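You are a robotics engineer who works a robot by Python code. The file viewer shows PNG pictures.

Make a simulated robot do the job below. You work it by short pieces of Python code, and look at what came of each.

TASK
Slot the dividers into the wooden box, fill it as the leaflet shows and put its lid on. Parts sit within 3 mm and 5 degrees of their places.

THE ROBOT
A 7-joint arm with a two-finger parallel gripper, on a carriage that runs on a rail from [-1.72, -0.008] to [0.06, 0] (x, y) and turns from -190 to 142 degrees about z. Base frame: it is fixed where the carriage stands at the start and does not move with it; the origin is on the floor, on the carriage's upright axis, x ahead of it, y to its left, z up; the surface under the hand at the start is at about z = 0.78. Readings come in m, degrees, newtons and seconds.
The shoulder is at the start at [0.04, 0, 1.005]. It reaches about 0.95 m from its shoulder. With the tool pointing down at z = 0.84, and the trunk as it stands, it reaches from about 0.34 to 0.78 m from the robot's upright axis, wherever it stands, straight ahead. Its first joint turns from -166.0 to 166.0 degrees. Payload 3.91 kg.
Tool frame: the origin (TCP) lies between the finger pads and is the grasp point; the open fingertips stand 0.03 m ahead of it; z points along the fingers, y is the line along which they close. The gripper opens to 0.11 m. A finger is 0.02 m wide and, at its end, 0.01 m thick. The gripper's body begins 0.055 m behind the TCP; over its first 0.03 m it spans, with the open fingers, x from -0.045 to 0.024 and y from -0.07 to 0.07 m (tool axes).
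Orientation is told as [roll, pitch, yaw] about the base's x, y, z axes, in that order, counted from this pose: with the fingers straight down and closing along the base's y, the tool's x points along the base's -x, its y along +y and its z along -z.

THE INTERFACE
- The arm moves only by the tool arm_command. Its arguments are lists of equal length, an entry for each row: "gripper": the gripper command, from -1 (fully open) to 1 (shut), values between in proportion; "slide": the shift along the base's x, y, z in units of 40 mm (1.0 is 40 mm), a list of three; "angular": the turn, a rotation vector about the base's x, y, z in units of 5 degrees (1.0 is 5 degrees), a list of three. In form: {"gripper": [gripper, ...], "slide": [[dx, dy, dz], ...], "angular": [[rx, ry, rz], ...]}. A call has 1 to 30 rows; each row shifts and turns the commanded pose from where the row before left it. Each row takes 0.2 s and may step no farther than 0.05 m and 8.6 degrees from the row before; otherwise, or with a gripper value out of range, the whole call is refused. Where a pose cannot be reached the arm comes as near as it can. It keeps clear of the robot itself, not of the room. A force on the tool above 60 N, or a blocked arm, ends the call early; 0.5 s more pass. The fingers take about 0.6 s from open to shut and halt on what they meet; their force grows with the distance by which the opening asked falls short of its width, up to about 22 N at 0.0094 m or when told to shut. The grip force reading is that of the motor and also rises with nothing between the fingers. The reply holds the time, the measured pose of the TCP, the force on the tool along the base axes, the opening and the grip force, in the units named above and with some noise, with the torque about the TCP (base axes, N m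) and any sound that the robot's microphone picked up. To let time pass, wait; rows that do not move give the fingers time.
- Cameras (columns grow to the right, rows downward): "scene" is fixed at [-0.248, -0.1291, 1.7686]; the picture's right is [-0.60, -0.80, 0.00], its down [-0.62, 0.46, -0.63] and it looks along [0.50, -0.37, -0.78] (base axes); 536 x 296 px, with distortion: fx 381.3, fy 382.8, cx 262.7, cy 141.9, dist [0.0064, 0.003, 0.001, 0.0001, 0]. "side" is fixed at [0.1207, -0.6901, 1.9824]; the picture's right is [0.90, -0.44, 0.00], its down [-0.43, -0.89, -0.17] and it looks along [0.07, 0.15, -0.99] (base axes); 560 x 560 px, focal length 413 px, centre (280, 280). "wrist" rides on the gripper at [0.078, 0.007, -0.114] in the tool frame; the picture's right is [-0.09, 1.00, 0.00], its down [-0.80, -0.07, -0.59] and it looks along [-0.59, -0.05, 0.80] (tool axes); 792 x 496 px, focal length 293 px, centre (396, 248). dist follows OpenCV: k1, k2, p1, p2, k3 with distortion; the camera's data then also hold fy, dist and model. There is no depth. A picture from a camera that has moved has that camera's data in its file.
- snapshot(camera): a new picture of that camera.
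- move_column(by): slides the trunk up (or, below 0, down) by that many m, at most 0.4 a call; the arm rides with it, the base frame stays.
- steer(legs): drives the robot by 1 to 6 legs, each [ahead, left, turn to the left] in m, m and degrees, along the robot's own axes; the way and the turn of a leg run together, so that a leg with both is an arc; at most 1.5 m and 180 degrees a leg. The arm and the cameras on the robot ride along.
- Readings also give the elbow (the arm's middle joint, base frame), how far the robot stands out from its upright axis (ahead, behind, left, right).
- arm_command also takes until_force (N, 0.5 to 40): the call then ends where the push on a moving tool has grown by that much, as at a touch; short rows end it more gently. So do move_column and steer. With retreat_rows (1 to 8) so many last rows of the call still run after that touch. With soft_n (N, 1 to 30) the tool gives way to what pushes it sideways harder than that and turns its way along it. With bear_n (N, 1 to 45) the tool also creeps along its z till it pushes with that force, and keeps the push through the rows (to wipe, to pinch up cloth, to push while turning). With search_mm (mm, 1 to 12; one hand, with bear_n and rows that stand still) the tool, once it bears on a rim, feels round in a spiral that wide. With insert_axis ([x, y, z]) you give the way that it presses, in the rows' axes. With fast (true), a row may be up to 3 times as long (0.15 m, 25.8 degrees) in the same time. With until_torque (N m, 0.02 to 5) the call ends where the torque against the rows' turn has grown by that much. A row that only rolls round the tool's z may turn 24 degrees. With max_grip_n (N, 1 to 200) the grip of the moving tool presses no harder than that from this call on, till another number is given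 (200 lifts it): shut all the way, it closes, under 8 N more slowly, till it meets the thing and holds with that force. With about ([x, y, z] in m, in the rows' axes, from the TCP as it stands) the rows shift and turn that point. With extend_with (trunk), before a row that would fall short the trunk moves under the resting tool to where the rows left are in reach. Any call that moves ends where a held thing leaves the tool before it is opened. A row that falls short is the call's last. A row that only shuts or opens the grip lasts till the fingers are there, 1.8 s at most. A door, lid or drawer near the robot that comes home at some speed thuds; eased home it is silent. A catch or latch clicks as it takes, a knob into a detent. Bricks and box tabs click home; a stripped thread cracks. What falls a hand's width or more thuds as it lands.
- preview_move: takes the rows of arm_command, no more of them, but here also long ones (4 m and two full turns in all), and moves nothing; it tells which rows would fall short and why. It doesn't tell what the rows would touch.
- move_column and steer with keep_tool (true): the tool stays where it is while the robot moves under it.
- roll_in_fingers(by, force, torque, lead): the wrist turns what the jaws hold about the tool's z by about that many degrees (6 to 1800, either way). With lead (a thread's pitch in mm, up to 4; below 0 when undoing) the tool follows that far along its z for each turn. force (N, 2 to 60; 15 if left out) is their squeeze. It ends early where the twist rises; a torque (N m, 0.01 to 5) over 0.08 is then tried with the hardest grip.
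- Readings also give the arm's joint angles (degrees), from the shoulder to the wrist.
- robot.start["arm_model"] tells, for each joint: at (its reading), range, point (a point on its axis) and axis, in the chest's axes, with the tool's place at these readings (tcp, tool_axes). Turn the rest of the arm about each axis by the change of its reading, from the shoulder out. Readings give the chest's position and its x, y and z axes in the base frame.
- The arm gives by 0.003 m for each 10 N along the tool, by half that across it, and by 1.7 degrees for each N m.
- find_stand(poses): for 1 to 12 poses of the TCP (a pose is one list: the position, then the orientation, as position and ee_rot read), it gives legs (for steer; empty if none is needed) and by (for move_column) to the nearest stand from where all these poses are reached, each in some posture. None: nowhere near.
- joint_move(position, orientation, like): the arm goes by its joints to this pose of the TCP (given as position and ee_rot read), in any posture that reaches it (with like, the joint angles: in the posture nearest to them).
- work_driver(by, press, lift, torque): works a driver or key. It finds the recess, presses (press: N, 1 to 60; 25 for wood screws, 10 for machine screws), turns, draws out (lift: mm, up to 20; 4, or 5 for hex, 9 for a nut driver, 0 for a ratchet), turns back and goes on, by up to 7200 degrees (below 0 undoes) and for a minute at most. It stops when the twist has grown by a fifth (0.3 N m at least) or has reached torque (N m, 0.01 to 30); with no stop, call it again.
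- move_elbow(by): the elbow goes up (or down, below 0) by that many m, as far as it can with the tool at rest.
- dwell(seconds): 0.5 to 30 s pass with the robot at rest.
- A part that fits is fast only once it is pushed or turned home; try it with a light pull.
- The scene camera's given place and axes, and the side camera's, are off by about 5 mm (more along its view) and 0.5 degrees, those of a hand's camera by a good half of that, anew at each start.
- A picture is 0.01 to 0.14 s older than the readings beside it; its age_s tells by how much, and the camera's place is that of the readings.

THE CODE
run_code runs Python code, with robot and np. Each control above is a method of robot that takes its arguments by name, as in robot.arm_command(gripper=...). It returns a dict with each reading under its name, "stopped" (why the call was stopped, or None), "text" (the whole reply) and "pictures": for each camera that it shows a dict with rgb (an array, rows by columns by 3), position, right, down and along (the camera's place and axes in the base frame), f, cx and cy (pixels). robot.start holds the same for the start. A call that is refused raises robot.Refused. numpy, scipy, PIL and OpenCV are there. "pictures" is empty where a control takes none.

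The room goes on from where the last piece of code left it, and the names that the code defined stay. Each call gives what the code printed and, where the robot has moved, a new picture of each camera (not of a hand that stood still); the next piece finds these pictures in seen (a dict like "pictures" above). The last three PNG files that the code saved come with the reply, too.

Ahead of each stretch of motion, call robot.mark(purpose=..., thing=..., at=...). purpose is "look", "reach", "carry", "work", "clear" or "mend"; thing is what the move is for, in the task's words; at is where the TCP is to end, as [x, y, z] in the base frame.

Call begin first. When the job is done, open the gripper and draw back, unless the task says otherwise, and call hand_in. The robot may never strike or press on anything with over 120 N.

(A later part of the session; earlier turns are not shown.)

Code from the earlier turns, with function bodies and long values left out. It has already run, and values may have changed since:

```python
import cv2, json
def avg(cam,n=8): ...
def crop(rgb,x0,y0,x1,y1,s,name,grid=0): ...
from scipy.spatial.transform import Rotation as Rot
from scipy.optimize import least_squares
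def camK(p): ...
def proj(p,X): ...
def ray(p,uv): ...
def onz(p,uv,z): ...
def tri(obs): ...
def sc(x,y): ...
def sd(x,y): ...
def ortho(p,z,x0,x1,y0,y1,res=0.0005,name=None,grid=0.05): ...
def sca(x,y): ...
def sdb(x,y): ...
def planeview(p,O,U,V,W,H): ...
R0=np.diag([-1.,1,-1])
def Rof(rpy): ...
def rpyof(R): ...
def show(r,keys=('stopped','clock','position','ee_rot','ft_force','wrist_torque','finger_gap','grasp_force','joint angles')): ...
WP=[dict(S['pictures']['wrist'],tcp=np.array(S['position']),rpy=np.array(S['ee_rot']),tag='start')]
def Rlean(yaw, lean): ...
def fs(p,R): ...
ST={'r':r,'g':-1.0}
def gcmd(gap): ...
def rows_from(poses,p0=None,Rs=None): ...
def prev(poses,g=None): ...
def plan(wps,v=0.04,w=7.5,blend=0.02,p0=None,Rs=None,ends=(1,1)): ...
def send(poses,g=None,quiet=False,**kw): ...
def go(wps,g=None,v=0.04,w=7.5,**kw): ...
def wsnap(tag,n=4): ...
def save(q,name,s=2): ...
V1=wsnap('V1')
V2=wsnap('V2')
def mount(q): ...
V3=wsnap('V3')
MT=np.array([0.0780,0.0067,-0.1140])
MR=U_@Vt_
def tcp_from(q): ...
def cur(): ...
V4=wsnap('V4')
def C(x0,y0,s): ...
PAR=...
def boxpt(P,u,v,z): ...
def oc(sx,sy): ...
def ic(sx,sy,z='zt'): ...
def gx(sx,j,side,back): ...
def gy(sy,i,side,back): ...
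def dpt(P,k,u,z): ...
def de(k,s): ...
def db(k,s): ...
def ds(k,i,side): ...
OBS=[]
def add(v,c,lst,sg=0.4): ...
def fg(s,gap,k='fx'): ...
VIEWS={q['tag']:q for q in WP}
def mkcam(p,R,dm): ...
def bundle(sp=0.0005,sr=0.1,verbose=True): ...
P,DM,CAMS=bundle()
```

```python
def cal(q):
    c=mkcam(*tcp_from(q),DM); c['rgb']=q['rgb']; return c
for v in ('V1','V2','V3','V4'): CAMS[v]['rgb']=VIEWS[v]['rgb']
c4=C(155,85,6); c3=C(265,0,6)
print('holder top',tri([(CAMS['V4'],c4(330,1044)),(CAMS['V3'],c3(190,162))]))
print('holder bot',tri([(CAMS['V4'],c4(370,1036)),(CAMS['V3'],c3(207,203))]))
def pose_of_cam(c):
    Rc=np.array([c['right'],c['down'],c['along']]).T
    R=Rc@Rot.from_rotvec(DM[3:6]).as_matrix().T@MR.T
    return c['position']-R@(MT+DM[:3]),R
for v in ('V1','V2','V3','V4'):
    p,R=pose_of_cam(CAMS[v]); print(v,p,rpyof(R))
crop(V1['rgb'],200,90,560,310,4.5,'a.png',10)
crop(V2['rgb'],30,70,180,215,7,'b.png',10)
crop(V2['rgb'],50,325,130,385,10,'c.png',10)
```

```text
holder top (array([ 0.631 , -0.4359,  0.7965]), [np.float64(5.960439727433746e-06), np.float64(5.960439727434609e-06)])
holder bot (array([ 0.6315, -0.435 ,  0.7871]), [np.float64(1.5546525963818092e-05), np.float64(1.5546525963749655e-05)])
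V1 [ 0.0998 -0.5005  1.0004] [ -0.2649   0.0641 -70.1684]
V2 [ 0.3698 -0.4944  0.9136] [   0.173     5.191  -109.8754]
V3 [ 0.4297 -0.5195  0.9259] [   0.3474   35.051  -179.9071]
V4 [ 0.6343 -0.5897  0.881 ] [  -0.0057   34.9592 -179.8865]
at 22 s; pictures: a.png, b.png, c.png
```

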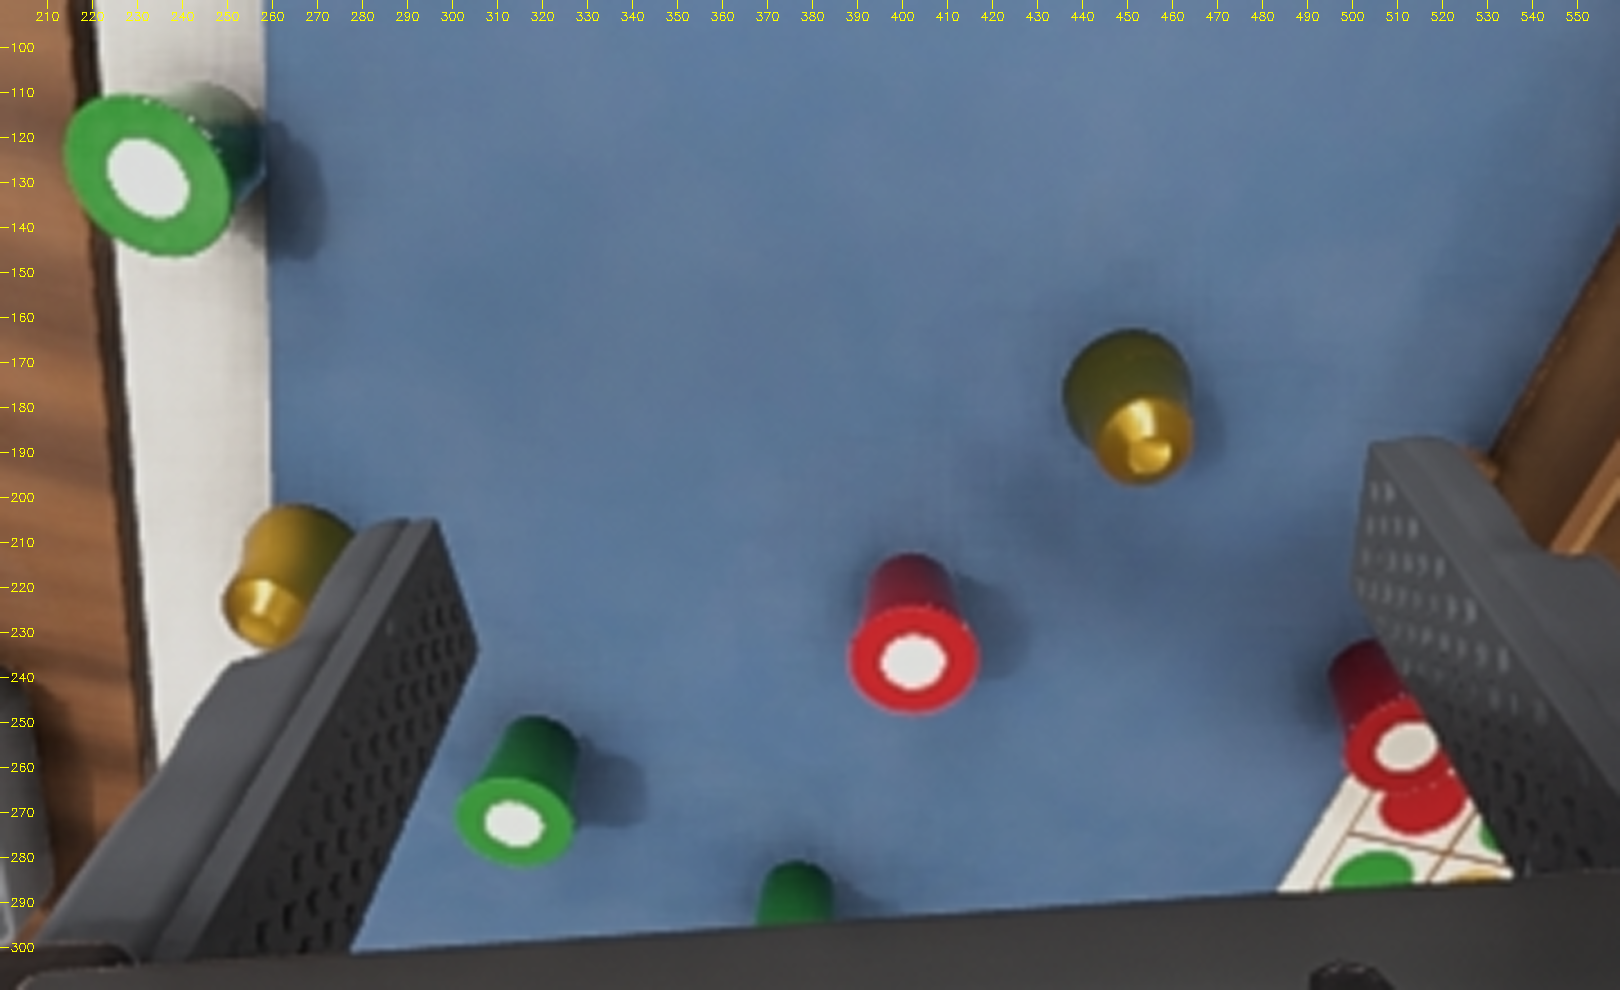

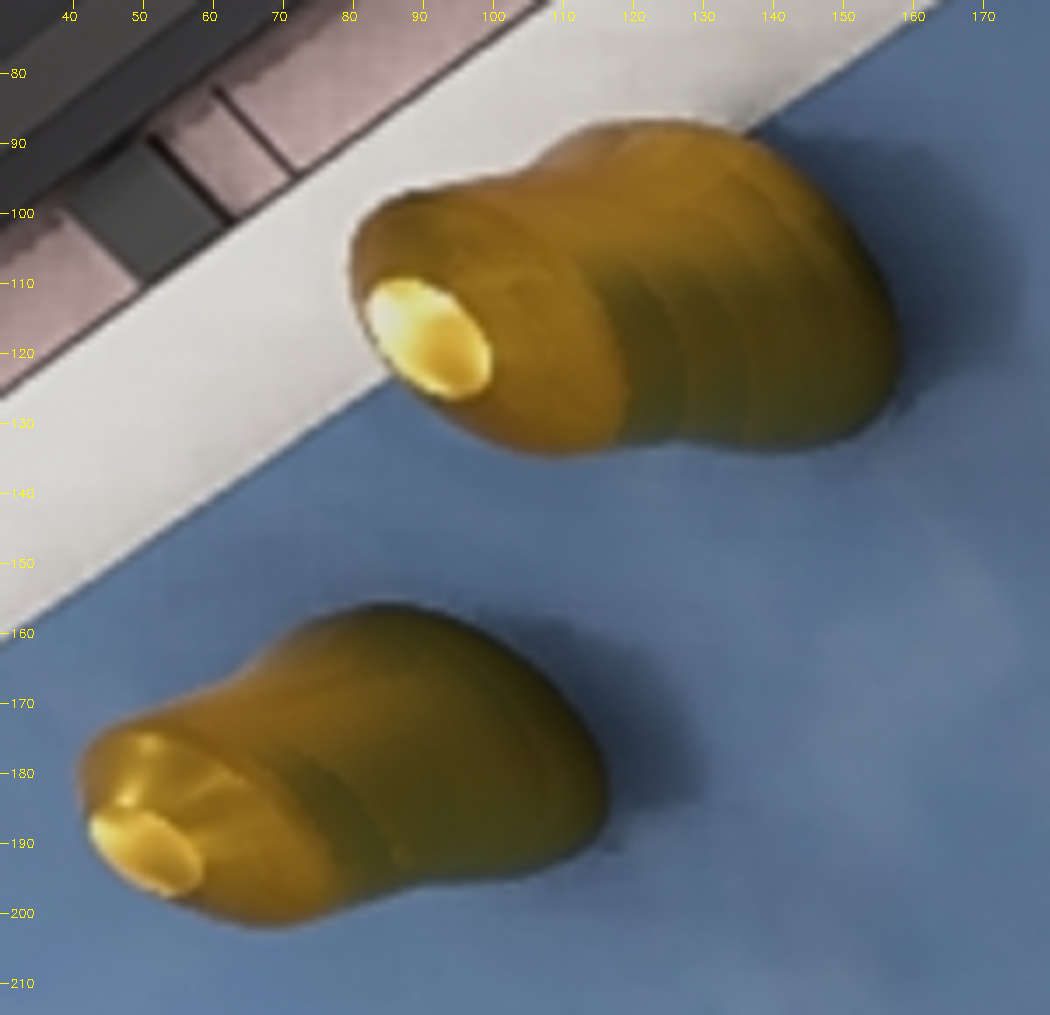

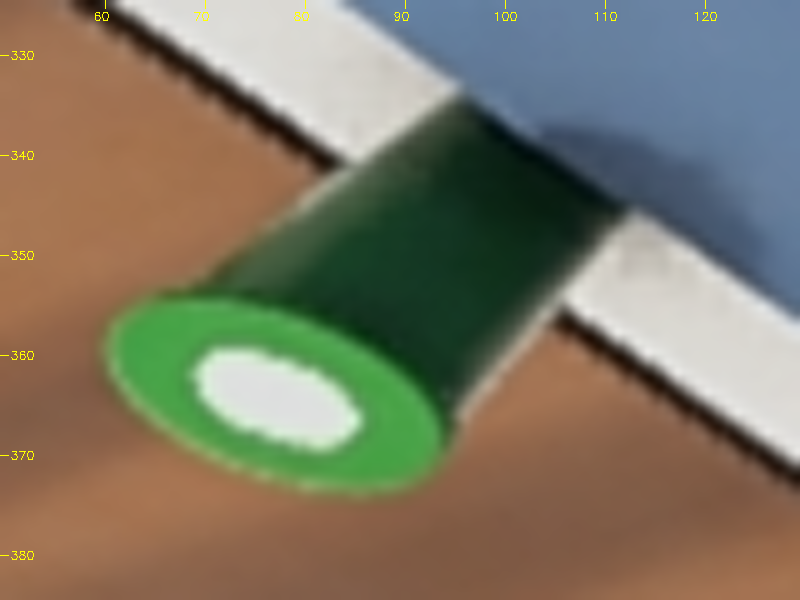

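```python
ST['p']=np.array([0.6345,-0.5901,0.8814]); ST['R']=Rof([0,34.95,-179.93])
def cur(): return ST['p'].copy(),ST['R'].copy()
STD=('clock','position','ee_rot','ft_force','wrist_torque','finger_gap','grasp_force','joint angles','elbow','trunk travel left (down, up)','robot x, y, heading','stands out','chest position','chest axes',"joints allow a turn about the tool's z of")
LOG=[]
def meas(r):
    p1,R1=np.array(r['position']),Rof(r['ee_rot'])
    if 'wrist' in r['pictures']:
        p2,R2=tcp_from(r['pictures']['wrist'])
        return (p1+p2)/2,Rot.from_matrix([R1,R2]).mean().as_matrix()
    return p1,R1
def send(poses,g=None,quiet=False,**kw):
    sl,an=rows_from(poses)
    if g is None: g=ST['g']
    gs=list(g) if np.ndim(g) else [g]*len(sl)
    for i in range(0,len(sl),30):
        r=robot.arm_command(gripper=[float(x) for x in gs[i:i+30]],slide=sl[i:i+30],angular=an[i:i+30],**kw)
        ST['r']=r; j=min(i+30,len(sl))-1
        ST['p'],ST['R']=np.array(poses[j][0],float),poses[j][1]; ST['g']=gs[j]
        pm,Rm=meas(r); dp=pm-ST['p']; dr=np.degrees(Rot.from_matrix(Rm@ST['R'].T).as_rotvec())
        extra=[l for l in r['text'].split('\n') if l.split(':')[0] not in STD]
        if r['stopped'] or np.linalg.norm(dp)>0.004:
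            ST['p'],ST['R']=pm,Rm; extra.append('POSE RESET'); break
        LOG.append(np.r_[dp*1000,dr])
    if not quiet or extra:
        print('t',r['clock'],'stop',r['stopped'],'pos',pm,'err mm',(dp*1000).round(1),'deg',dr.round(2),'F',r['ft_force'],'T',r['wrist_torque'],'gap',r['finger_gap'],'grip',r['grasp_force'],'q',r['joint angles'],extra or '')
    return r
def hold(g,n=1,**kw): return send([cur()]*n,g,**kw)
YAW=0.27
RL=Rlean(180+YAW,35)
robot.mark(purpose='reach',thing='long divider',at=[0.6635,-0.5876,0.8313])
r=go([([0.648,-0.5877,0.856],RL,0.025),([0.6635,-0.5876,0.8313],RL,0.012)])
V5=wsnap('V5'); crop(V5['rgb'],250,0,550,300,4,'a.png',10)
```

```text
t 23.0 stop None pos [ 0.6629 -0.5871  0.8322] err mm [-0.6  0.5  0.9] deg [-0.    0.2  -0.07] F [-0.2, 0.9, -0.9] T [0.01, -0.02, 0.04] gap 0.024 grip 0.0 q [-11.3, 72.1, 11.2, 38.5, 21.6, 49.4, 116.6]
at 23 s; pictures: scene, wrist, side, a.png
```

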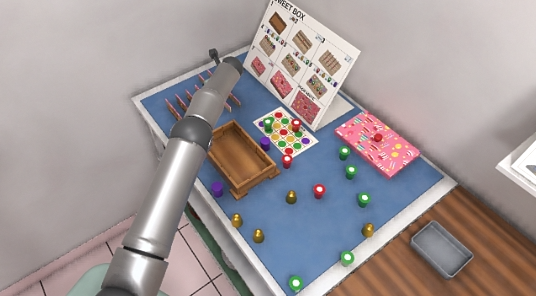

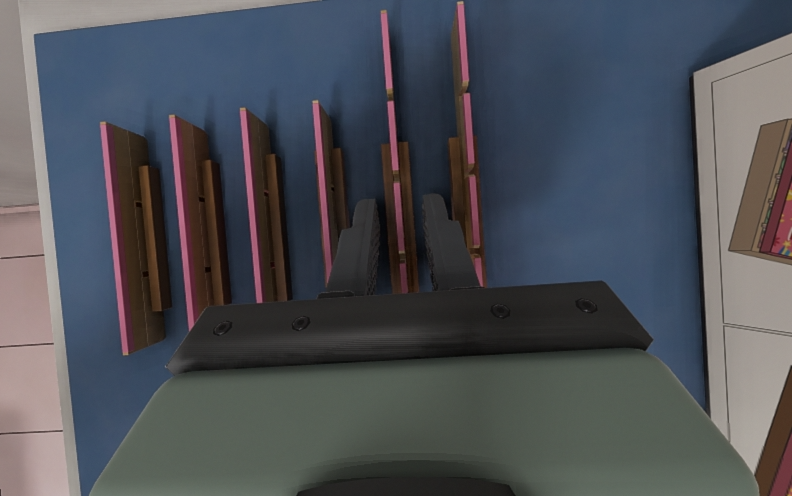

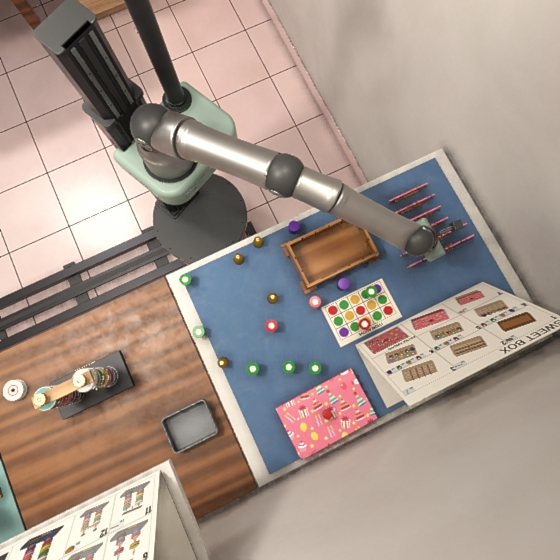

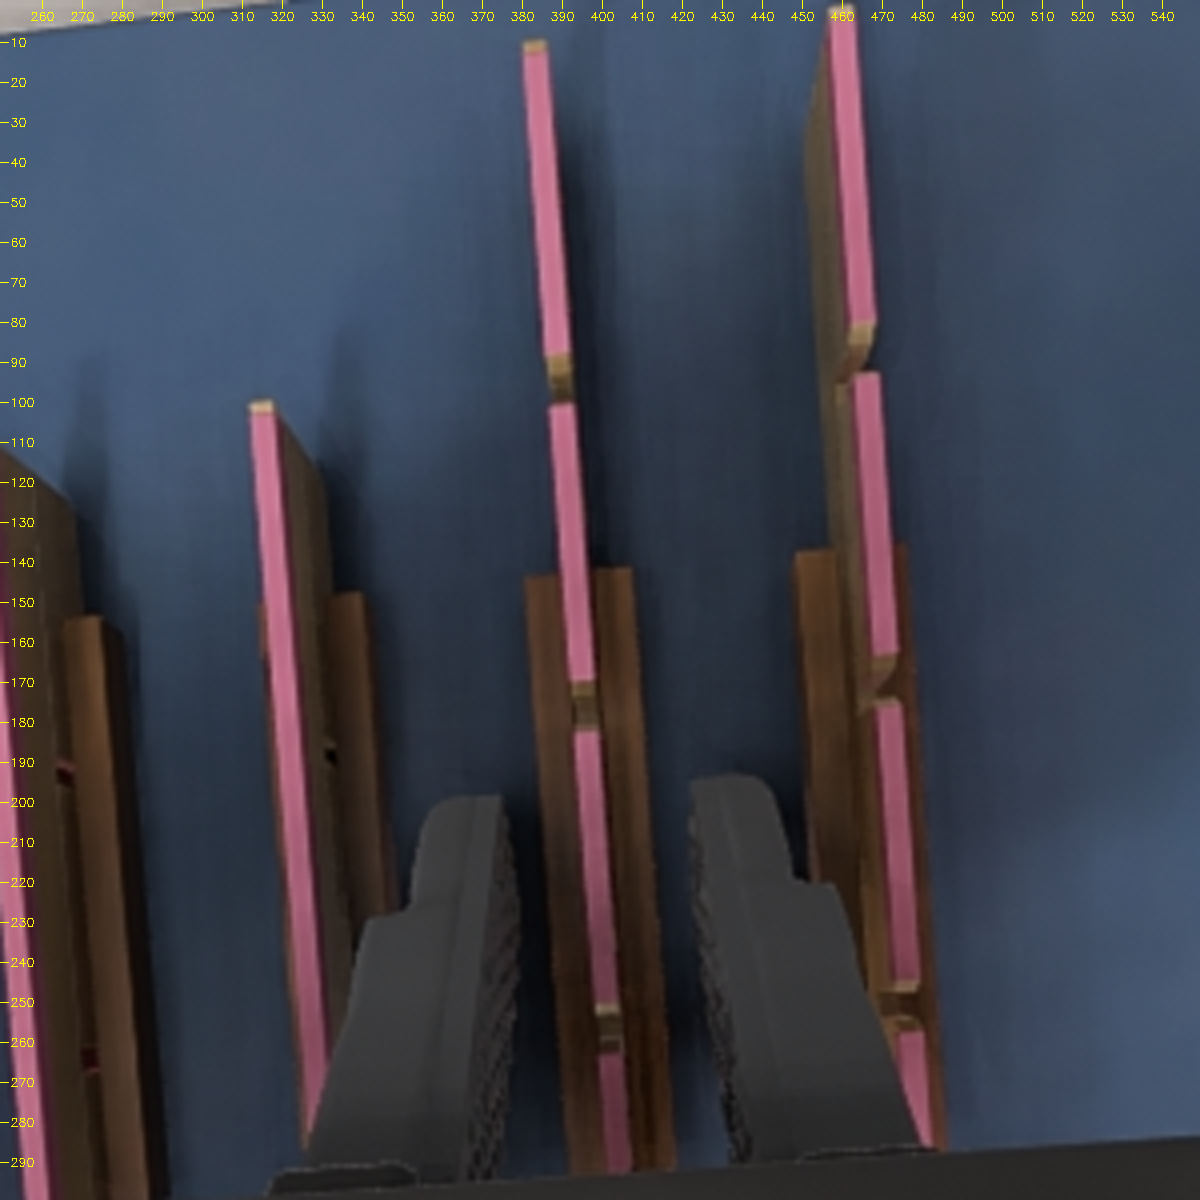

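```python
VIEWS['V5']=V5
add('V5',C(250,0,4),[(de('L1',1),(534,40)),(de('L2',1),(842,5)),(de('S4',1),(261,401)),(ds('L1',4,1),(557,353)),(ds('L1',4,-1),(561,403)),(ds('L1',3,1),(582,681)),(ds('L1',3,-1),(585,730)),(ds('L1',2,1),(606,1004)),(ds('L1',2,-1),(610,1052)),
 (ds('L2',4,1),(862,323)),(ds('L2',4,-1),(866,373)),(ds('L2',3,1),(885,654)),(ds('L2',3,-1),(888,703)),(ds('L2',2,1),(906,981)),(ds('L2',2,-1),(910,1031))])
add('T',C(250,0,4),[(fg(-1,.024),(500,796)),(fg(1,.024),(691,779))],0.4)
P,DM,CAMS=bundle()
for v in CAMS:
    if v!='T': CAMS[v]['rgb']=VIEWS[v]['rgb']
p,R=pose_of_cam(CAMS['V5']); print(p,rpyof(R),ST['p'],rpyof(ST['R']))
print('L1 in tool',R.T@(dpt(P,'L1',0,P['dzt'])-p),R.T@(dpt(P,'L1',0.1,P['dzt'])-p))
```

```text
bx=0.3865(0.5) by=-0.4890(0.5) byaw=0.0036(1.6) zt=0.8338(1.1) L=0.2284(0.6) W=0.1422(0.4) t=0.0082(0.1) px=0.0431(0.1) py=0.0430(0.2) m=0.0065(0.1) d=0.0030(0.1) zf=0.7935(1.2) dzt=0.8135(1.1) dzb=0.7892(1.2) LL=0.2171(0.6) LS=0.1313(0.4) sm=0.0065(0.1) ch=0.0001(0.3) fx=0.0090(0.7) fz=0.0296(0.9) fx2=-0.0100(0.8) fy=0.0008(0.2) S1x=0.6768(0.9) S1y=-0.4280(0.6) S1a=0.0007(3.4) S2x=0.6770(0.9) S2y=-0.4680(0.5) S2a=0.0028(3.2) S3x=0.6771(0.9) S3y=-0.5081(0.5) S3a=0.0024(3.0) S4x=0.6772(0.8) S4y=-0.5481(0.5) S4a=0.0027(2.7) L1x=0.6773(0.8) L1y=-0.5882(0.4) L1a=0.0036(2.0) L2x=0.6774(0.8) L2y=-0.6281(0.5) L2a=0.0030(2.1)
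mount [ 2.9521 -2.224   0.7413] [-0.0256  0.111   0.1458] sd [0.7555 0.2381 0.9627] [0.0903 0.0752 0.0901]
V1 [-0.3076 -0.3481 -0.449 ] [-0.0794 -0.0149 -0.0316]
V2 [0.4391 0.2963 0.7902] [0.0918 0.0266 0.0604]
V3 [ 0.1143  0.3697 -0.4913] [-0.019   0.0606 -0.0011]
V4 [ 0.3643 -1.3708  0.3526] [-0.0464 -0.0418 -0.0661]
V5 [-0.7251  0.5749 -0.1081] [ 0.009  -0.0095 -0.0056]
rms 0.2613583350941441 [(np.int64(67), 'V1', array([ 1.1, -0.3]))]
[ 0.6636 -0.5889  0.8315] [  -0.0209   34.9562 -179.8461] [ 0.6635 -0.5876  0.8313] [   0.     35.   -179.73]
L1 in tool [ 0.0009 -0.0007  0.0226] [ 0.0829 -0.0007  0.0799]
at 23 s; pictures: none, as the robot has not moved
```

```python
p,R=cur(); p2=p+[0,0.0007,0]
r=send([(p2,R)]*3,g=1.0)
V6=wsnap('V6'); crop(V6['rgb'],250,0,550,300,4,'a.png',10)
```

```text
t 23.9 stop None pos [ 0.6631 -0.5867  0.832 ] err mm [-0.4  0.2  0.7] deg [-0.    0.2  -0.07] F [0.5, 0.2, 0.4] T [0.04, -0.01, 0.04] gap 0.002 grip 22.0 q [-11.3, 72.0, 11.3, 38.6, 21.6, 49.3, 116.6] ['mean force: [-0.23, -0.15, 0.28]']
at 24 s; pictures: scene, wrist, side, a.png
```

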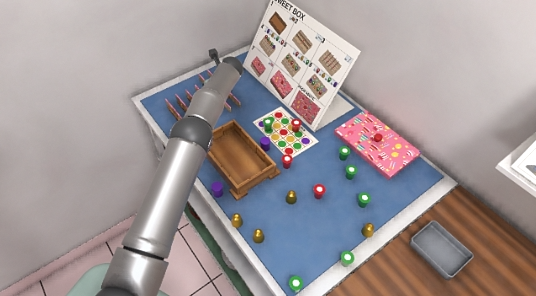

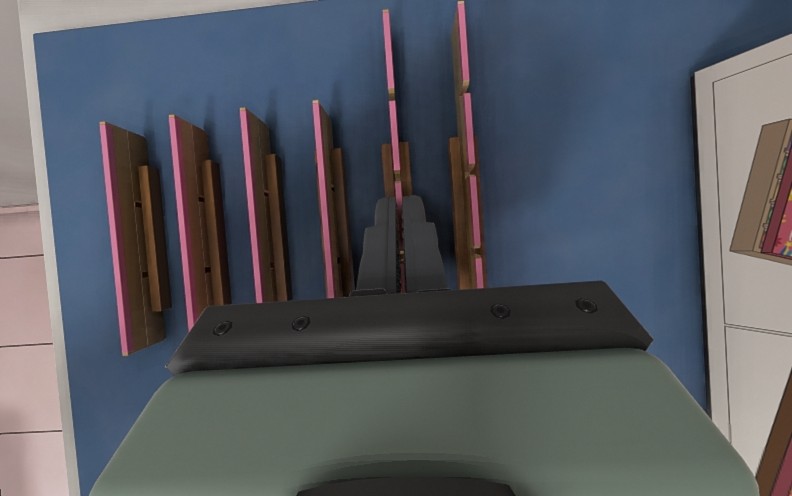

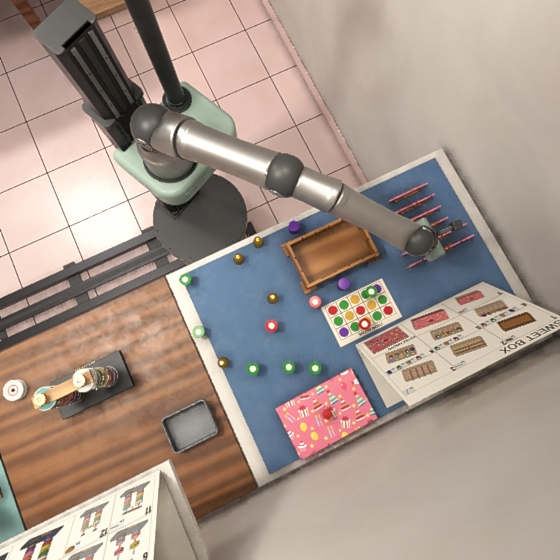

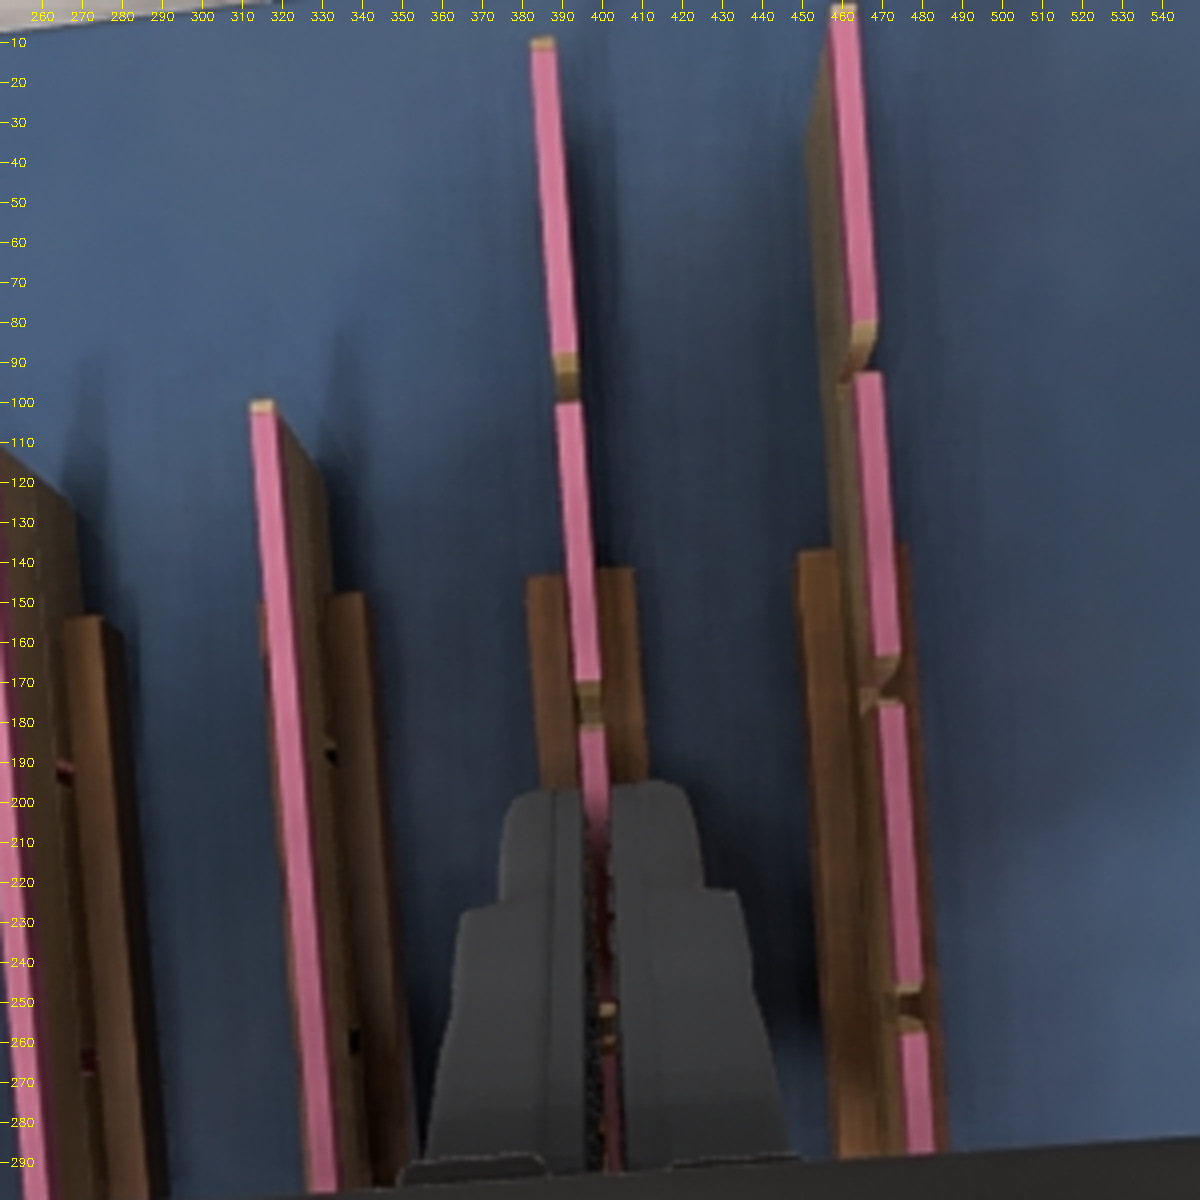

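```python
DH=0.026
def Rz(a): return Rot.from_euler('z',a,degrees=True).as_matrix()
def Ry(a): return Rot.from_euler('y',a,degrees=True).as_matrix()
def Rx(a): return Rot.from_euler('x',a,degrees=True).as_matrix()
pg,Rg=pose_of_cam(CAMS['V5'])
# divider frame: origin at the middle of its bottom edge, x along it (toward the camera side), z up
HD=dict(t=Rg.T@(dpt(P,'L1',0,P['dzt']-DH)-pg),R=R0.T@Rz(180).T@np.eye(3))
HD['R']=Rlean(180,34.96).T; HD['t'][1]=0
print(HD)
def tool_for(o,Rd):
    R=Rd@HD['R'].T; return np.array(o)-R@HD['t'],R
BY=np.degrees(P['byaw'])
def gpose(j,du,dz,tilt,dv=0):   # long groove j=+-1; dz: height of the bottom's middle over the rim
    return tool_for(boxpt(P,du,j*P['py']/2+dv,P['zt']+dz),Rz(BY)@Ry(tilt))
ph,Rh=gpose(-1,-0.001,0.008,2.0); print(ph,rpyof(Rh))
p,R=cur()
robot.mark(purpose='carry',thing='long divider',at=gpose(-1,0,P['zf']-P['zt'],0)[0].round(4).tolist())
r=go([(p+[0,0,0.018],R,0.012),(p+[-0.015,0.003,0.062],R,0.03),(ph+[0.03,-0.008,0.014],Rh,0.04),(ph,Rh,0.015)])
V7=wsnap('V7'); crop(V7['rgb'],250,0,550,300,4,'a.png',10)
```

```text
{'t': array([-0.014 ,  0.    ,  0.0439]), 'R': array([[ 0.8196, -0.    ,  0.573 ],
       [-0.    , -1.    ,  0.    ],
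       [ 0.573 , -0.    , -0.8196]])}
[ 0.3734 -0.5106  0.8862] [   0.       32.96   -179.7911]
t 26.9 stop None pos [ 0.3729 -0.5097  0.8872] err mm [-0.5  0.9  1. ] deg [ 0.34 -0.04  0.41] F [-0.2, 0.0, 0.2] T [-0.01, 0.01, -0.04] gap 0.002 grip 21.9 q [23.5, 36.1, 25.0, 104.5, 30.5, 33.9, 86.2]
at 27 s; pictures: scene, wrist, side, a.png
```

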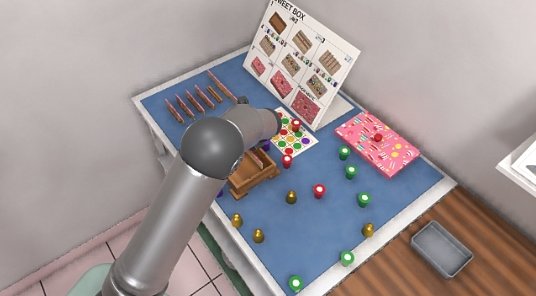

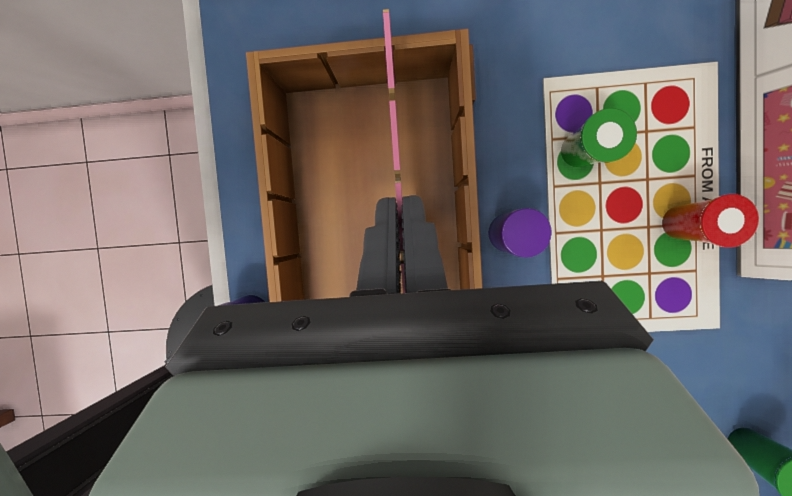

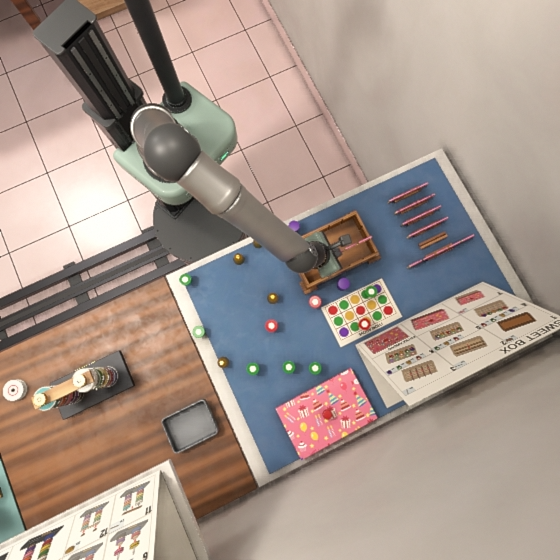

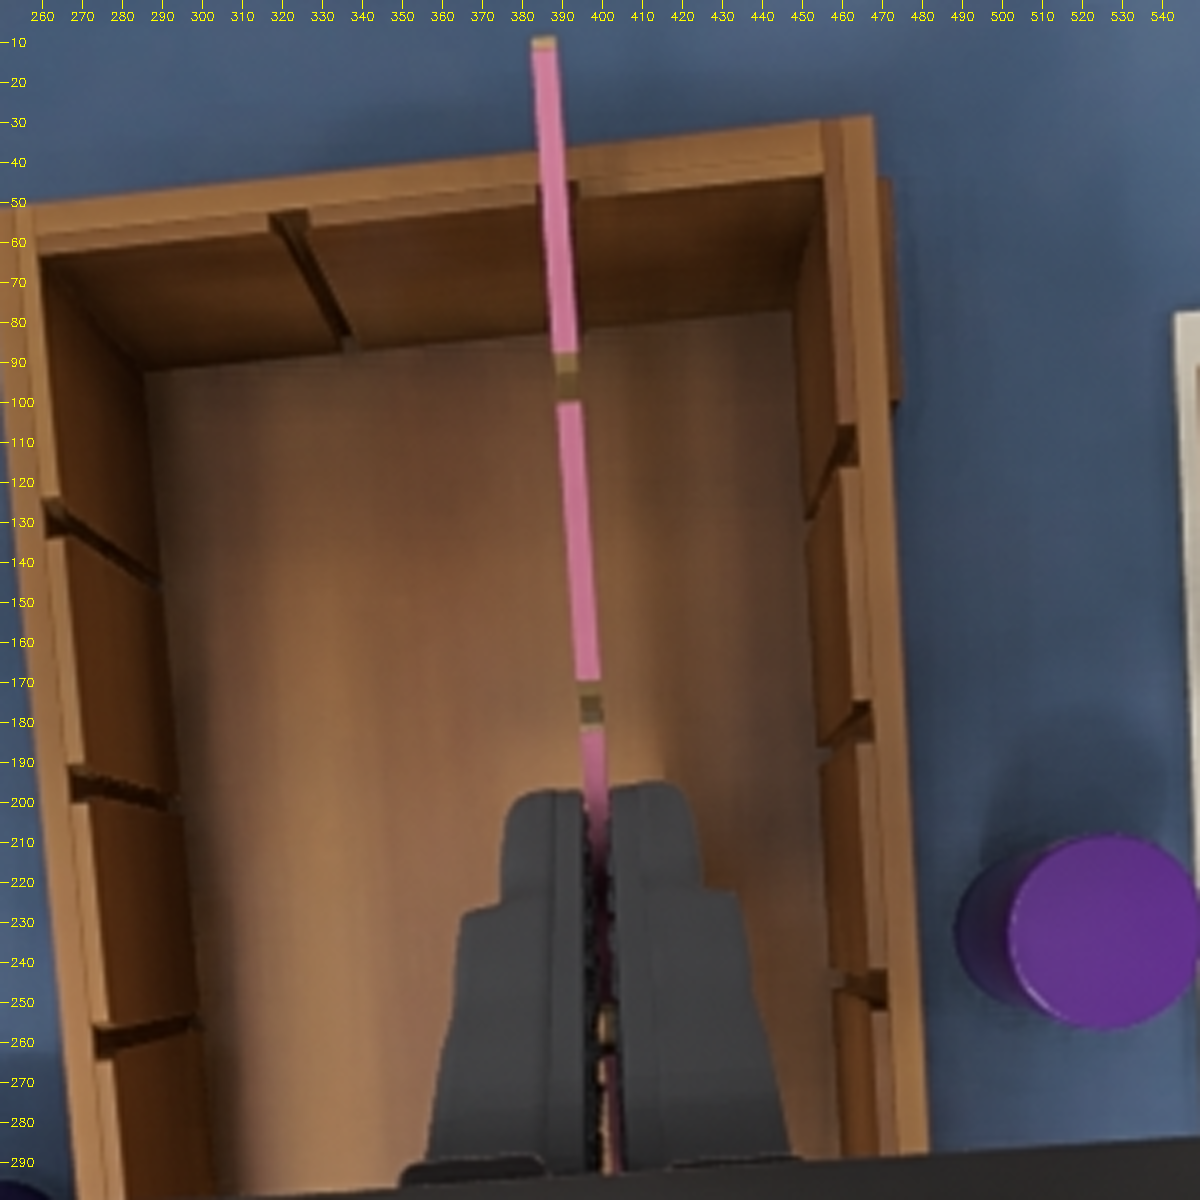

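```python
from scipy.ndimage import map_coordinates, gaussian_filter
VIEWS['V7']=V7
add('V7',C(250,0,4),[(oc(1,-1),(872,115)),(ic(1,-1),(823,177)),(ic(1,1),(39,256)),(ic(1,1,'zf'),(146,372)),(ic(1,-1,'zf'),(790,309)),(gx(1,1,1,1),(268,214)),(gx(1,1,-1,1),(308,210)),(gx(1,-1,1,1),(535,185)),(gx(1,-1,-1,1),(577,181)),
 (gy(-1,4,1,1),(856,423)),(gy(-1,4,-1,1),(859,465)),(gy(-1,3,1,1),(871,700)),(gy(-1,3,-1,1),(874,741)),(gy(-1,2,1,1),(886,969)),(gy(-1,2,-1,1),(889,1009)),
 (gy(1,4,1,1),(42,498)),(gy(1,4,-1,1),(46,539)),(gy(1,3,1,1),(67,765)),(gy(1,3,-1,1),(71,804)),(gy(1,2,1,1),(92,1024)),(gy(1,2,-1,1),(95,1061))])
P,DM,CAMS=bundle(sp=0.0007)
for v in CAMS:
    if v!='T': CAMS[v]['rgb']=VIEWS[v]['rgb']
def gmask(gap,held=0):
    m=np.ones((496,792),np.uint8)
    cv2.fillPoly(m,[np.array([(160,365),(203,301),(605,276),(657,338),(765,496),(85,496)])],0)
    c=mkcam(np.zeros(3),np.eye(3),DM)
    for s in (-1,1):
        pts=[[x,s*(gap/2+y),z] for x in (-.012,.012) for y,z in ((-.001,.032),(.013,.032),(.02,.012),(.024,-.055),(-.001,-.055))]
        cv2.fillConvexPoly(m,cv2.convexHull(proj(c,np.array(pts)).astype(np.int32)),0)
    if held: m[:,380-held:408+held]=0
    return m
def box_edges(P,cpos):
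    E=[]; a,b=P['L']/2,P['W']/2; t=P['t']; zt=P['zt']; m=P['m']/2; d=P['d']
    u0=np.array(cpos)-[P['bx'],P['by'],0]
    def seg(u1,v1,u2,v2,w=1,z=zt): E.append((boxpt(P,u1,v1,z),boxpt(P,u2,v2,z),w))
    for s in (-1,1):
        seg(s*a,-b,s*a,b); seg(-a,s*b,a,s*b)
        ys=[-(b-t)-m,-P['py']/2,P['py']/2,b-t+m]; xs=[-(a-t)-m]+[(i-1.5)*P['px'] for i in range(4)]+[a-t+m]
        for i in range(3): seg(s*(a-t),ys[i]+m,s*(a-t),ys[i+1]-m)
        for i in range(5): seg(xs[i]+m,s*(b-t),xs[i+1]-m,s*(b-t))
        for y in ys[1:3]: seg(s*(a-t+d),y-m,s*(a-t+d),y+m)
        for x in xs[1:5]: seg(x-m,s*(b-t+d),x+m,s*(b-t+d))
    return E
def edge_pts(rgb,cam,E,mask,rng,step=3,thr=6):
    img=gaussian_filter(rgb.astype(float),(0.6,0.6,0)); out=[]
    for A,B,w in E:
        a,b=proj(cam,np.array([A,B])); Lp=np.linalg.norm(b-a)
        if Lp<3 or Lp>3000: continue
        tv=(b-a)/Lp; nv=np.array([-tv[1],tv[0]]); n=max(int((Lp-4)/step),1)
        for f in (np.linspace(2.5/Lp,1-2.5/Lp,n) if n>1 else [0.5]):
            X=A+(B-A)*f; u=proj(cam,X)
            if not(4<u[0]<787 and 4<u[1]<491) or not mask[int(u[1]),int(u[0])]: continue
            s=np.arange(-rng-1,rng+1.01,0.25); pr=0
            for o in (-1,0,1):
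                q=u+o*tv+s[:,None]*nv
                pr=pr+np.stack([map_coordinates(img[...,k],[q[:,1],q[:,0]],order=1,mode='nearest') for k in range(3)],-1)/3
            g=np.linalg.norm(pr[4:]-pr[:-4],axis=1); ss=s[2:-2]; i=int(np.argmax(g))
            if g[i]<thr or i<2 or i>len(g)-3: continue
            lo,hi=max(i-4,0),min(i+5,len(g)); ww=np.clip(g[lo:hi]-0.6*g[i],0,None)
            out.append((X,u+nv*(ww@ss[lo:hi]/ww.sum()),nv))
    return out
def locate(q,E=None,held=0,p0=None,verbose=True,sr=0.15,extra_mask=None):
    p,R=tcp_from(q) if p0 is None else p0
    mask=gmask(q['gap'],held)
    if extra_mask is not None: mask=mask*extra_mask
    y=np.zeros(6); sg=np.r_[[.001]*3,[np.radians(sr)]*3]
    mk=lambda y: mkcam(p+y[:3]*sg[:3],Rot.from_rotvec(y[3:]*sg[3:]).as_matrix()@R,DM)
    if E is None: E=box_edges(P,mk(y)['position'])
    for rng in (3,2,1.5):
        pts=edge_pts(q['rgb'],mk(y),E,mask,rng)
        X=np.array([a[0] for a in pts]);U=np.array([a[1] for a in pts]);N=np.array([a[2] for a in pts])
        def res(y):
            e=((proj(mk(y),X)-U)*N).sum(1)/0.3
            return np.r_[np.sign(e)*np.sqrt(np.log1p(e*e))*0.6,y]
        y=least_squares(res,y).x
    e=((proj(mk(y),X)-U)*N).sum(1)
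    pp,RR=p+y[:3]*sg[:3],Rot.from_rotvec(y[3:]*sg[3:]).as_matrix()@R
    if verbose: print('locate: n',len(e),'med|e|',np.median(abs(e)).round(2),'pose',pp,rpyof(RR),'shift',(y[:3]*sg[:3]*1000).round(1))
    c=mk(y); c['rgb']=q['rgb']; return pp,RR,c
for v in ('V2','V3','V7'):
    p,R=pose_of_cam(CAMS[v]); print(v,p,rpyof(R)); locate(VIEWS[v],held=2 if v=='V7' else 0)
print('cmd',ST['p'],rpyof(ST['R']))
```

```text
bx=0.3865(0.5) by=-0.4889(0.4) byaw=0.0036(1.7) zt=0.8331(1.2) L=0.2287(0.6) W=0.1424(0.4) t=0.0082(0.1) px=0.0432(0.1) py=0.0431(0.2) m=0.0065(0.1) d=0.0030(0.1) zf=0.7927(1.2) dzt=0.8129(1.2) dzb=0.7885(1.3) LL=0.2176(0.6) LS=0.1315(0.4) sm=0.0065(0.1) ch=0.0002(0.3) fx=0.0093(0.7) fz=0.0299(0.9) fx2=-0.0097(0.8) fy=0.0008(0.2) S1x=0.6773(1.0) S1y=-0.4278(0.6) S1a=0.0013(3.4) S2x=0.6775(1.0) S2y=-0.4679(0.6) S2a=0.0031(3.2) S3x=0.6775(0.9) S3y=-0.5080(0.5) S3a=0.0025(3.0) S4x=0.6777(0.9) S4y=-0.5481(0.5) S4a=0.0027(2.8) L1x=0.6778(0.9) L1y=-0.5882(0.5) L1a=0.0033(2.0) L2x=0.6779(0.9) L2y=-0.6282(0.5) L2a=0.0025(2.2)
mount [ 3.0712 -2.2292  1.0715] [0.0241 0.1024 0.163 ] sd [0.7476 0.2302 0.9878] [0.0815 0.0728 0.0929]
V1 [-0.5129 -0.497  -0.6691] [-0.0784 -0.0502 -0.0131]
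V2 [0.441  0.2403 0.7571] [0.0633 0.0417 0.0733]
V3 [-0.2016  0.4208 -0.7808] [-0.0181  0.0779  0.0131]
V4 [ 0.2918 -1.4442  0.2569] [-0.0432 -0.0259 -0.0543]
V5 [-0.7239  0.53   -0.2899] [ 0.0054 -0.0042 -0.0056]
V7 [0.6231 0.3322 0.7244] [ 0.0396 -0.0823 -0.0406]
rms 0.2522299046767177 [(np.int64(67), 'V1', array([ 1.1, -0.3]))]
V2 [ 0.37   -0.4946  0.9137] [   0.1511    5.1406 -109.8736]
locate: n 501 med|e| 0.07 pose [ 0.3699 -0.4948  0.9134] [   0.1864    5.2945 -109.8801] shift [0.3 0.1 0.5]
V3 [ 0.4295 -0.5197  0.9257] [   0.361    35.0377 -179.8898]
locate: n 207 med|e| 0.1 pose [ 0.4294 -0.5195  0.9253] [   0.4      35.1358 -179.9056] shift [-0.3  0.5 -1.1]
V7 [ 0.3729 -0.5112  0.8861] [  -0.2236   33.2442 -179.5777]
locate: n 403 med|e| 0.08 pose [ 0.373  -0.5112  0.8858] [  -0.2107   33.269  -179.5788] shift [0.7 0.4 0.4]
cmd [ 0.3734 -0.5106  0.8862] [   0.       32.96   -179.7911]
at 27 s; pictures: none, as the robot has not moved
```

```python
PAR.update(L=(0.228,.0001),W=(0.142,.0001),t=(0.008,.0001),px=(0.043,.00005),py=(0.043,.00005))
P,DM,CAMS=bundle(sp=0.0007)
for v in CAMS:
    if v!='T': CAMS[v]['rgb']=VIEWS[v]['rgb']
BY=np.degrees(P['byaw'])
def div_edges(k,t=np.zeros(3),R=np.eye(3),DHh=DH):
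    # top edges of a divider in its own frame, mapped by R,t
    Ld=P['LL'] if k=='L' else P['LS']; h=0.0015; E=[]; m=P['sm']/2
    cuts=[-Ld/2-m]+([(i-1.5)*P['px'] for i in range(4)] if k=='L' else [])+[Ld/2+m]
    f=lambda u,v: t+R@np.array([u,v,DHh])
    for i in range(len(cuts)-1):
        for s in (-1,1): E.append((f(cuts[i]+m+.002,s*h),f(cuts[i+1]-m-.002,s*h),1))
        E.append((f(cuts[i]+m,-h),f(cuts[i]+m,h),1)); E.append((f(cuts[i+1]-m,-h),f(cuts[i+1]-m,h),1))
    return E
def fit_held(q,k,t0,R0_,verbose=True):
    cam=mkcam(np.zeros(3),np.eye(3),DM); mask=gmask(q['gap']); mask[185:,:]=0
    sg=np.r_[.001,.0005,.0007,np.radians([0.1,0.15,0.5])]; y=np.zeros(6)   # in divider axes, about the top middle
    top=np.array([0,0,DH])
    def pose(y):
        e=y*sg; R=R0_@Rot.from_rotvec(e[3:]).as_matrix(); return t0+R0_@(top+e[:3])-R@top,R
    for rng in (2.5,1.5,1.5):
        t,R=pose(y); pts=edge_pts(q['rgb'],cam,div_edges(k,t,R),mask,rng,step=5)
        X=(np.array([a[0] for a in pts])-t)@R;U=np.array([a[1] for a in pts]);N=np.array([a[2] for a in pts]); w=np.where(abs(N[:,1])>0.7,1.0,0.5)
        def res(y):
            t,R=pose(y); e=((proj(cam,X@R.T+t)-U)*N).sum(1)/0.3
            return np.r_[np.sign(e)*np.sqrt(np.log1p(e*e))*w,y]
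        y=least_squares(res,y).x
    t,R=pose(y); e=((proj(cam,X@R.T+t)-U)*N).sum(1)
    if verbose: print('held: n',len(e),'med',np.median(abs(e)).round(2),'cross',e[w==1].round(1),'d mm',(y[:3]*sg[:3]*1000).round(2),'deg',np.degrees(y[3:]*sg[3:]).round(2))
    return dict(t=t,R=R)
def inbox(X): 
    return Rz(-BY)@(np.array(X)-[P['bx'],P['by'],P['zt']])
def report(pp,RR,k):
    Ld=P['LL'] if k=='L' else P['LS']
    for s in (1,-1): print(' end',s,'bottom',(inbox(pp+RR@(HD['t']+HD['R']@[s*Ld/2,0,0]))*1000).round(2),'top',(inbox(pp+RR@(HD['t']+HD['R']@[s*Ld/2,0,DH]))*1000).round(2))
pg,Rg=pose_of_cam(CAMS['V5'])
HD=dict(t=Rg.T@(dpt(P,'L1',0,P['dzt']-DH)-pg),R=Rlean(180,rpyof(Rg)[1]).T); HD['t'][1]=0
pp,RR,c=locate(V7,held=2); report(pp,RR,'L')
HD=fit_held(V7,'L',HD['t'],HD['R']); report(pp,RR,'L')
```

```text
bx=0.3864(0.5) by=-0.4891(0.4) byaw=0.0039(1.7) zt=0.8336(1.1) L=0.2280(0.1) W=0.1420(0.1) t=0.0081(0.1) px=0.0430(0.0) py=0.0430(0.0) m=0.0065(0.1) d=0.0030(0.1) zf=0.7932(1.1) dzt=0.8133(1.1) dzb=0.7890(1.2) LL=0.2170(0.3) LS=0.1312(0.3) sm=0.0065(0.1) ch=0.0001(0.3) fx=0.0089(0.6) fz=0.0298(0.9) fx2=-0.0101(0.7) fy=0.0008(0.2) S1x=0.6765(0.6) S1y=-0.4281(0.6) S1a=0.0010(3.4) S2x=0.6766(0.6) S2y=-0.4681(0.5) S2a=0.0029(3.2) S3x=0.6767(0.6) S3y=-0.5081(0.5) S3a=0.0024(3.0) S4x=0.6769(0.6) S4y=-0.5481(0.5) S4a=0.0026(2.8) L1x=0.6769(0.6) L1y=-0.5881(0.5) L1a=0.0035(2.0) L2x=0.6771(0.6) L2y=-0.6280(0.5) L2a=0.0029(2.1)
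mount [ 2.6778 -2.2075  0.9098] [0.0198 0.0995 0.1484] sd [0.6244 0.2291 0.9795] [0.0797 0.0727 0.0917]
V1 [-0.2315 -0.4964 -0.7281] [-0.074  -0.038  -0.0115]
V2 [0.3614 0.3145 0.6119] [0.053  0.0335 0.0787]
V3 [-0.0894  0.3455 -0.7457] [-0.0281  0.0702  0.0126]
V4 [ 0.0393 -1.355   0.2464] [-0.0328 -0.0106 -0.0581]
V5 [-1.077   0.6261 -0.2192] [ 0.0068 -0.0072 -0.005 ]
V7 [0.8707 0.2159 0.82  ] [ 0.0408 -0.0872 -0.0394]
rms 0.254276730778817 [(np.int64(67), 'V1', array([ 1. , -0.3]))]
locate: n 403 med|e| 0.06 pose [ 0.3732 -0.5112  0.8859] [  -0.2008   33.2685 -179.5732] shift [1.  0.3 0.5]
 end 1 bottom [107.61 -21.31   4.69] top [108.37 -21.38  30.68]
 end -1 bottom [-109.27  -22.52   11.07] top [-108.5   -22.59   37.06]
held: n 53 med 0.16 cross [-1.3  0.   0.1  0.  -0.1] d mm [-0.01 -0.09  0.14] deg [ 0.   -0.02 -0.23]
 end 1 bottom [107.61 -21.85   4.87] top [108.37 -21.92  30.85]
 end -1 bottom [-109.26  -22.17   11.17] top [-108.51  -22.24   37.16]
at 27 s; pictures: none, as the robot has not moved
```

```python
def setoff(pp,RR):
    ST['op']=ST['p']-pp; ST['oR']=ST['R']@RR.T
def A(p,R,v=None):
    x=(np.array(p)+ST['op'],ST['oR']@R); return x if v is None else x+(v,)
def dpose(k,idx,uend,zend,tilt,head=0):
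    """pose of the tool with the divider's leading lower corner at uend (along it, from the box middle), zend over the rim; head: direction of its x in the box"""
    Ld=P['LL'] if k=='L' else P['LS']
    Rd=Rz(BY+head)@Ry(tilt); ax=Rz(BY+head)[:,0]
    c=boxpt(P,0,idx*P['py']/2,P['zt']) if k=='L' else boxpt(P,(idx-2.5)*P['px'],0,P['zt'])
    corner=c+ax*uend+[0,0,zend]
    return tool_for(corner-Rd[:,0]*Ld/2,Rd)
setoff(pp,RR)
ZF=P['zf']-P['zt']
robot.mark(purpose='work',thing='long divider',at=dpose('L',-1,0.1085,ZF,0)[0].round(4).tolist())
r=go([A(*dpose('L',-1,0.1078,-0.003,1.7),0.005),A(*dpose('L',-1,0.1090,-0.004,1.5),0.002),A(*dpose('L',-1,0.1090,-0.006,0),0.003),A(*dpose('L',-1,0.1086,-0.016,0),0.005)],w=0.8,until_force=4)
V8=wsnap('V8'); crop(V8['rgb'],230,0,550,300,4,'a.png',10)
pp,RR,c=locate(V8,held=2); HD=fit_held(V8,'L',HD['t'],HD['R']); report(pp,RR,'L')
```

```text
t 28.8 stop None pos [ 0.3727 -0.5101  0.8619] err mm [-0.4 -0.2  0.1] deg [0.   0.02 0.36] F [-0.4, -0.6, -0.7] T [0.01, -0.01, 0.02] gap 0.002 grip 22.1 q [25.5, 39.2, 27.0, 105.6, 32.5, 30.2, 81.9] 
locate: n 455 med|e| 0.07 pose [ 0.373  -0.5111  0.8617] [   0.2473   34.7299 -179.3957] shift [-0.9  0.2  0.9]
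held: n 53 med 0.22 cross [-1.3 -0.   0.1  0.  -0. ] d mm [-0.02 -0.    0.05] deg [ 0.   -0.01 -0.01]
 end 1 bottom [108.48 -22.17 -16.17] top [108.57 -22.08   9.83]
 end -1 bottom [-108.48  -22.16  -15.45] top [-108.4   -22.07   10.55]
at 29 s; pictures: scene, wrist, side, a.png
```

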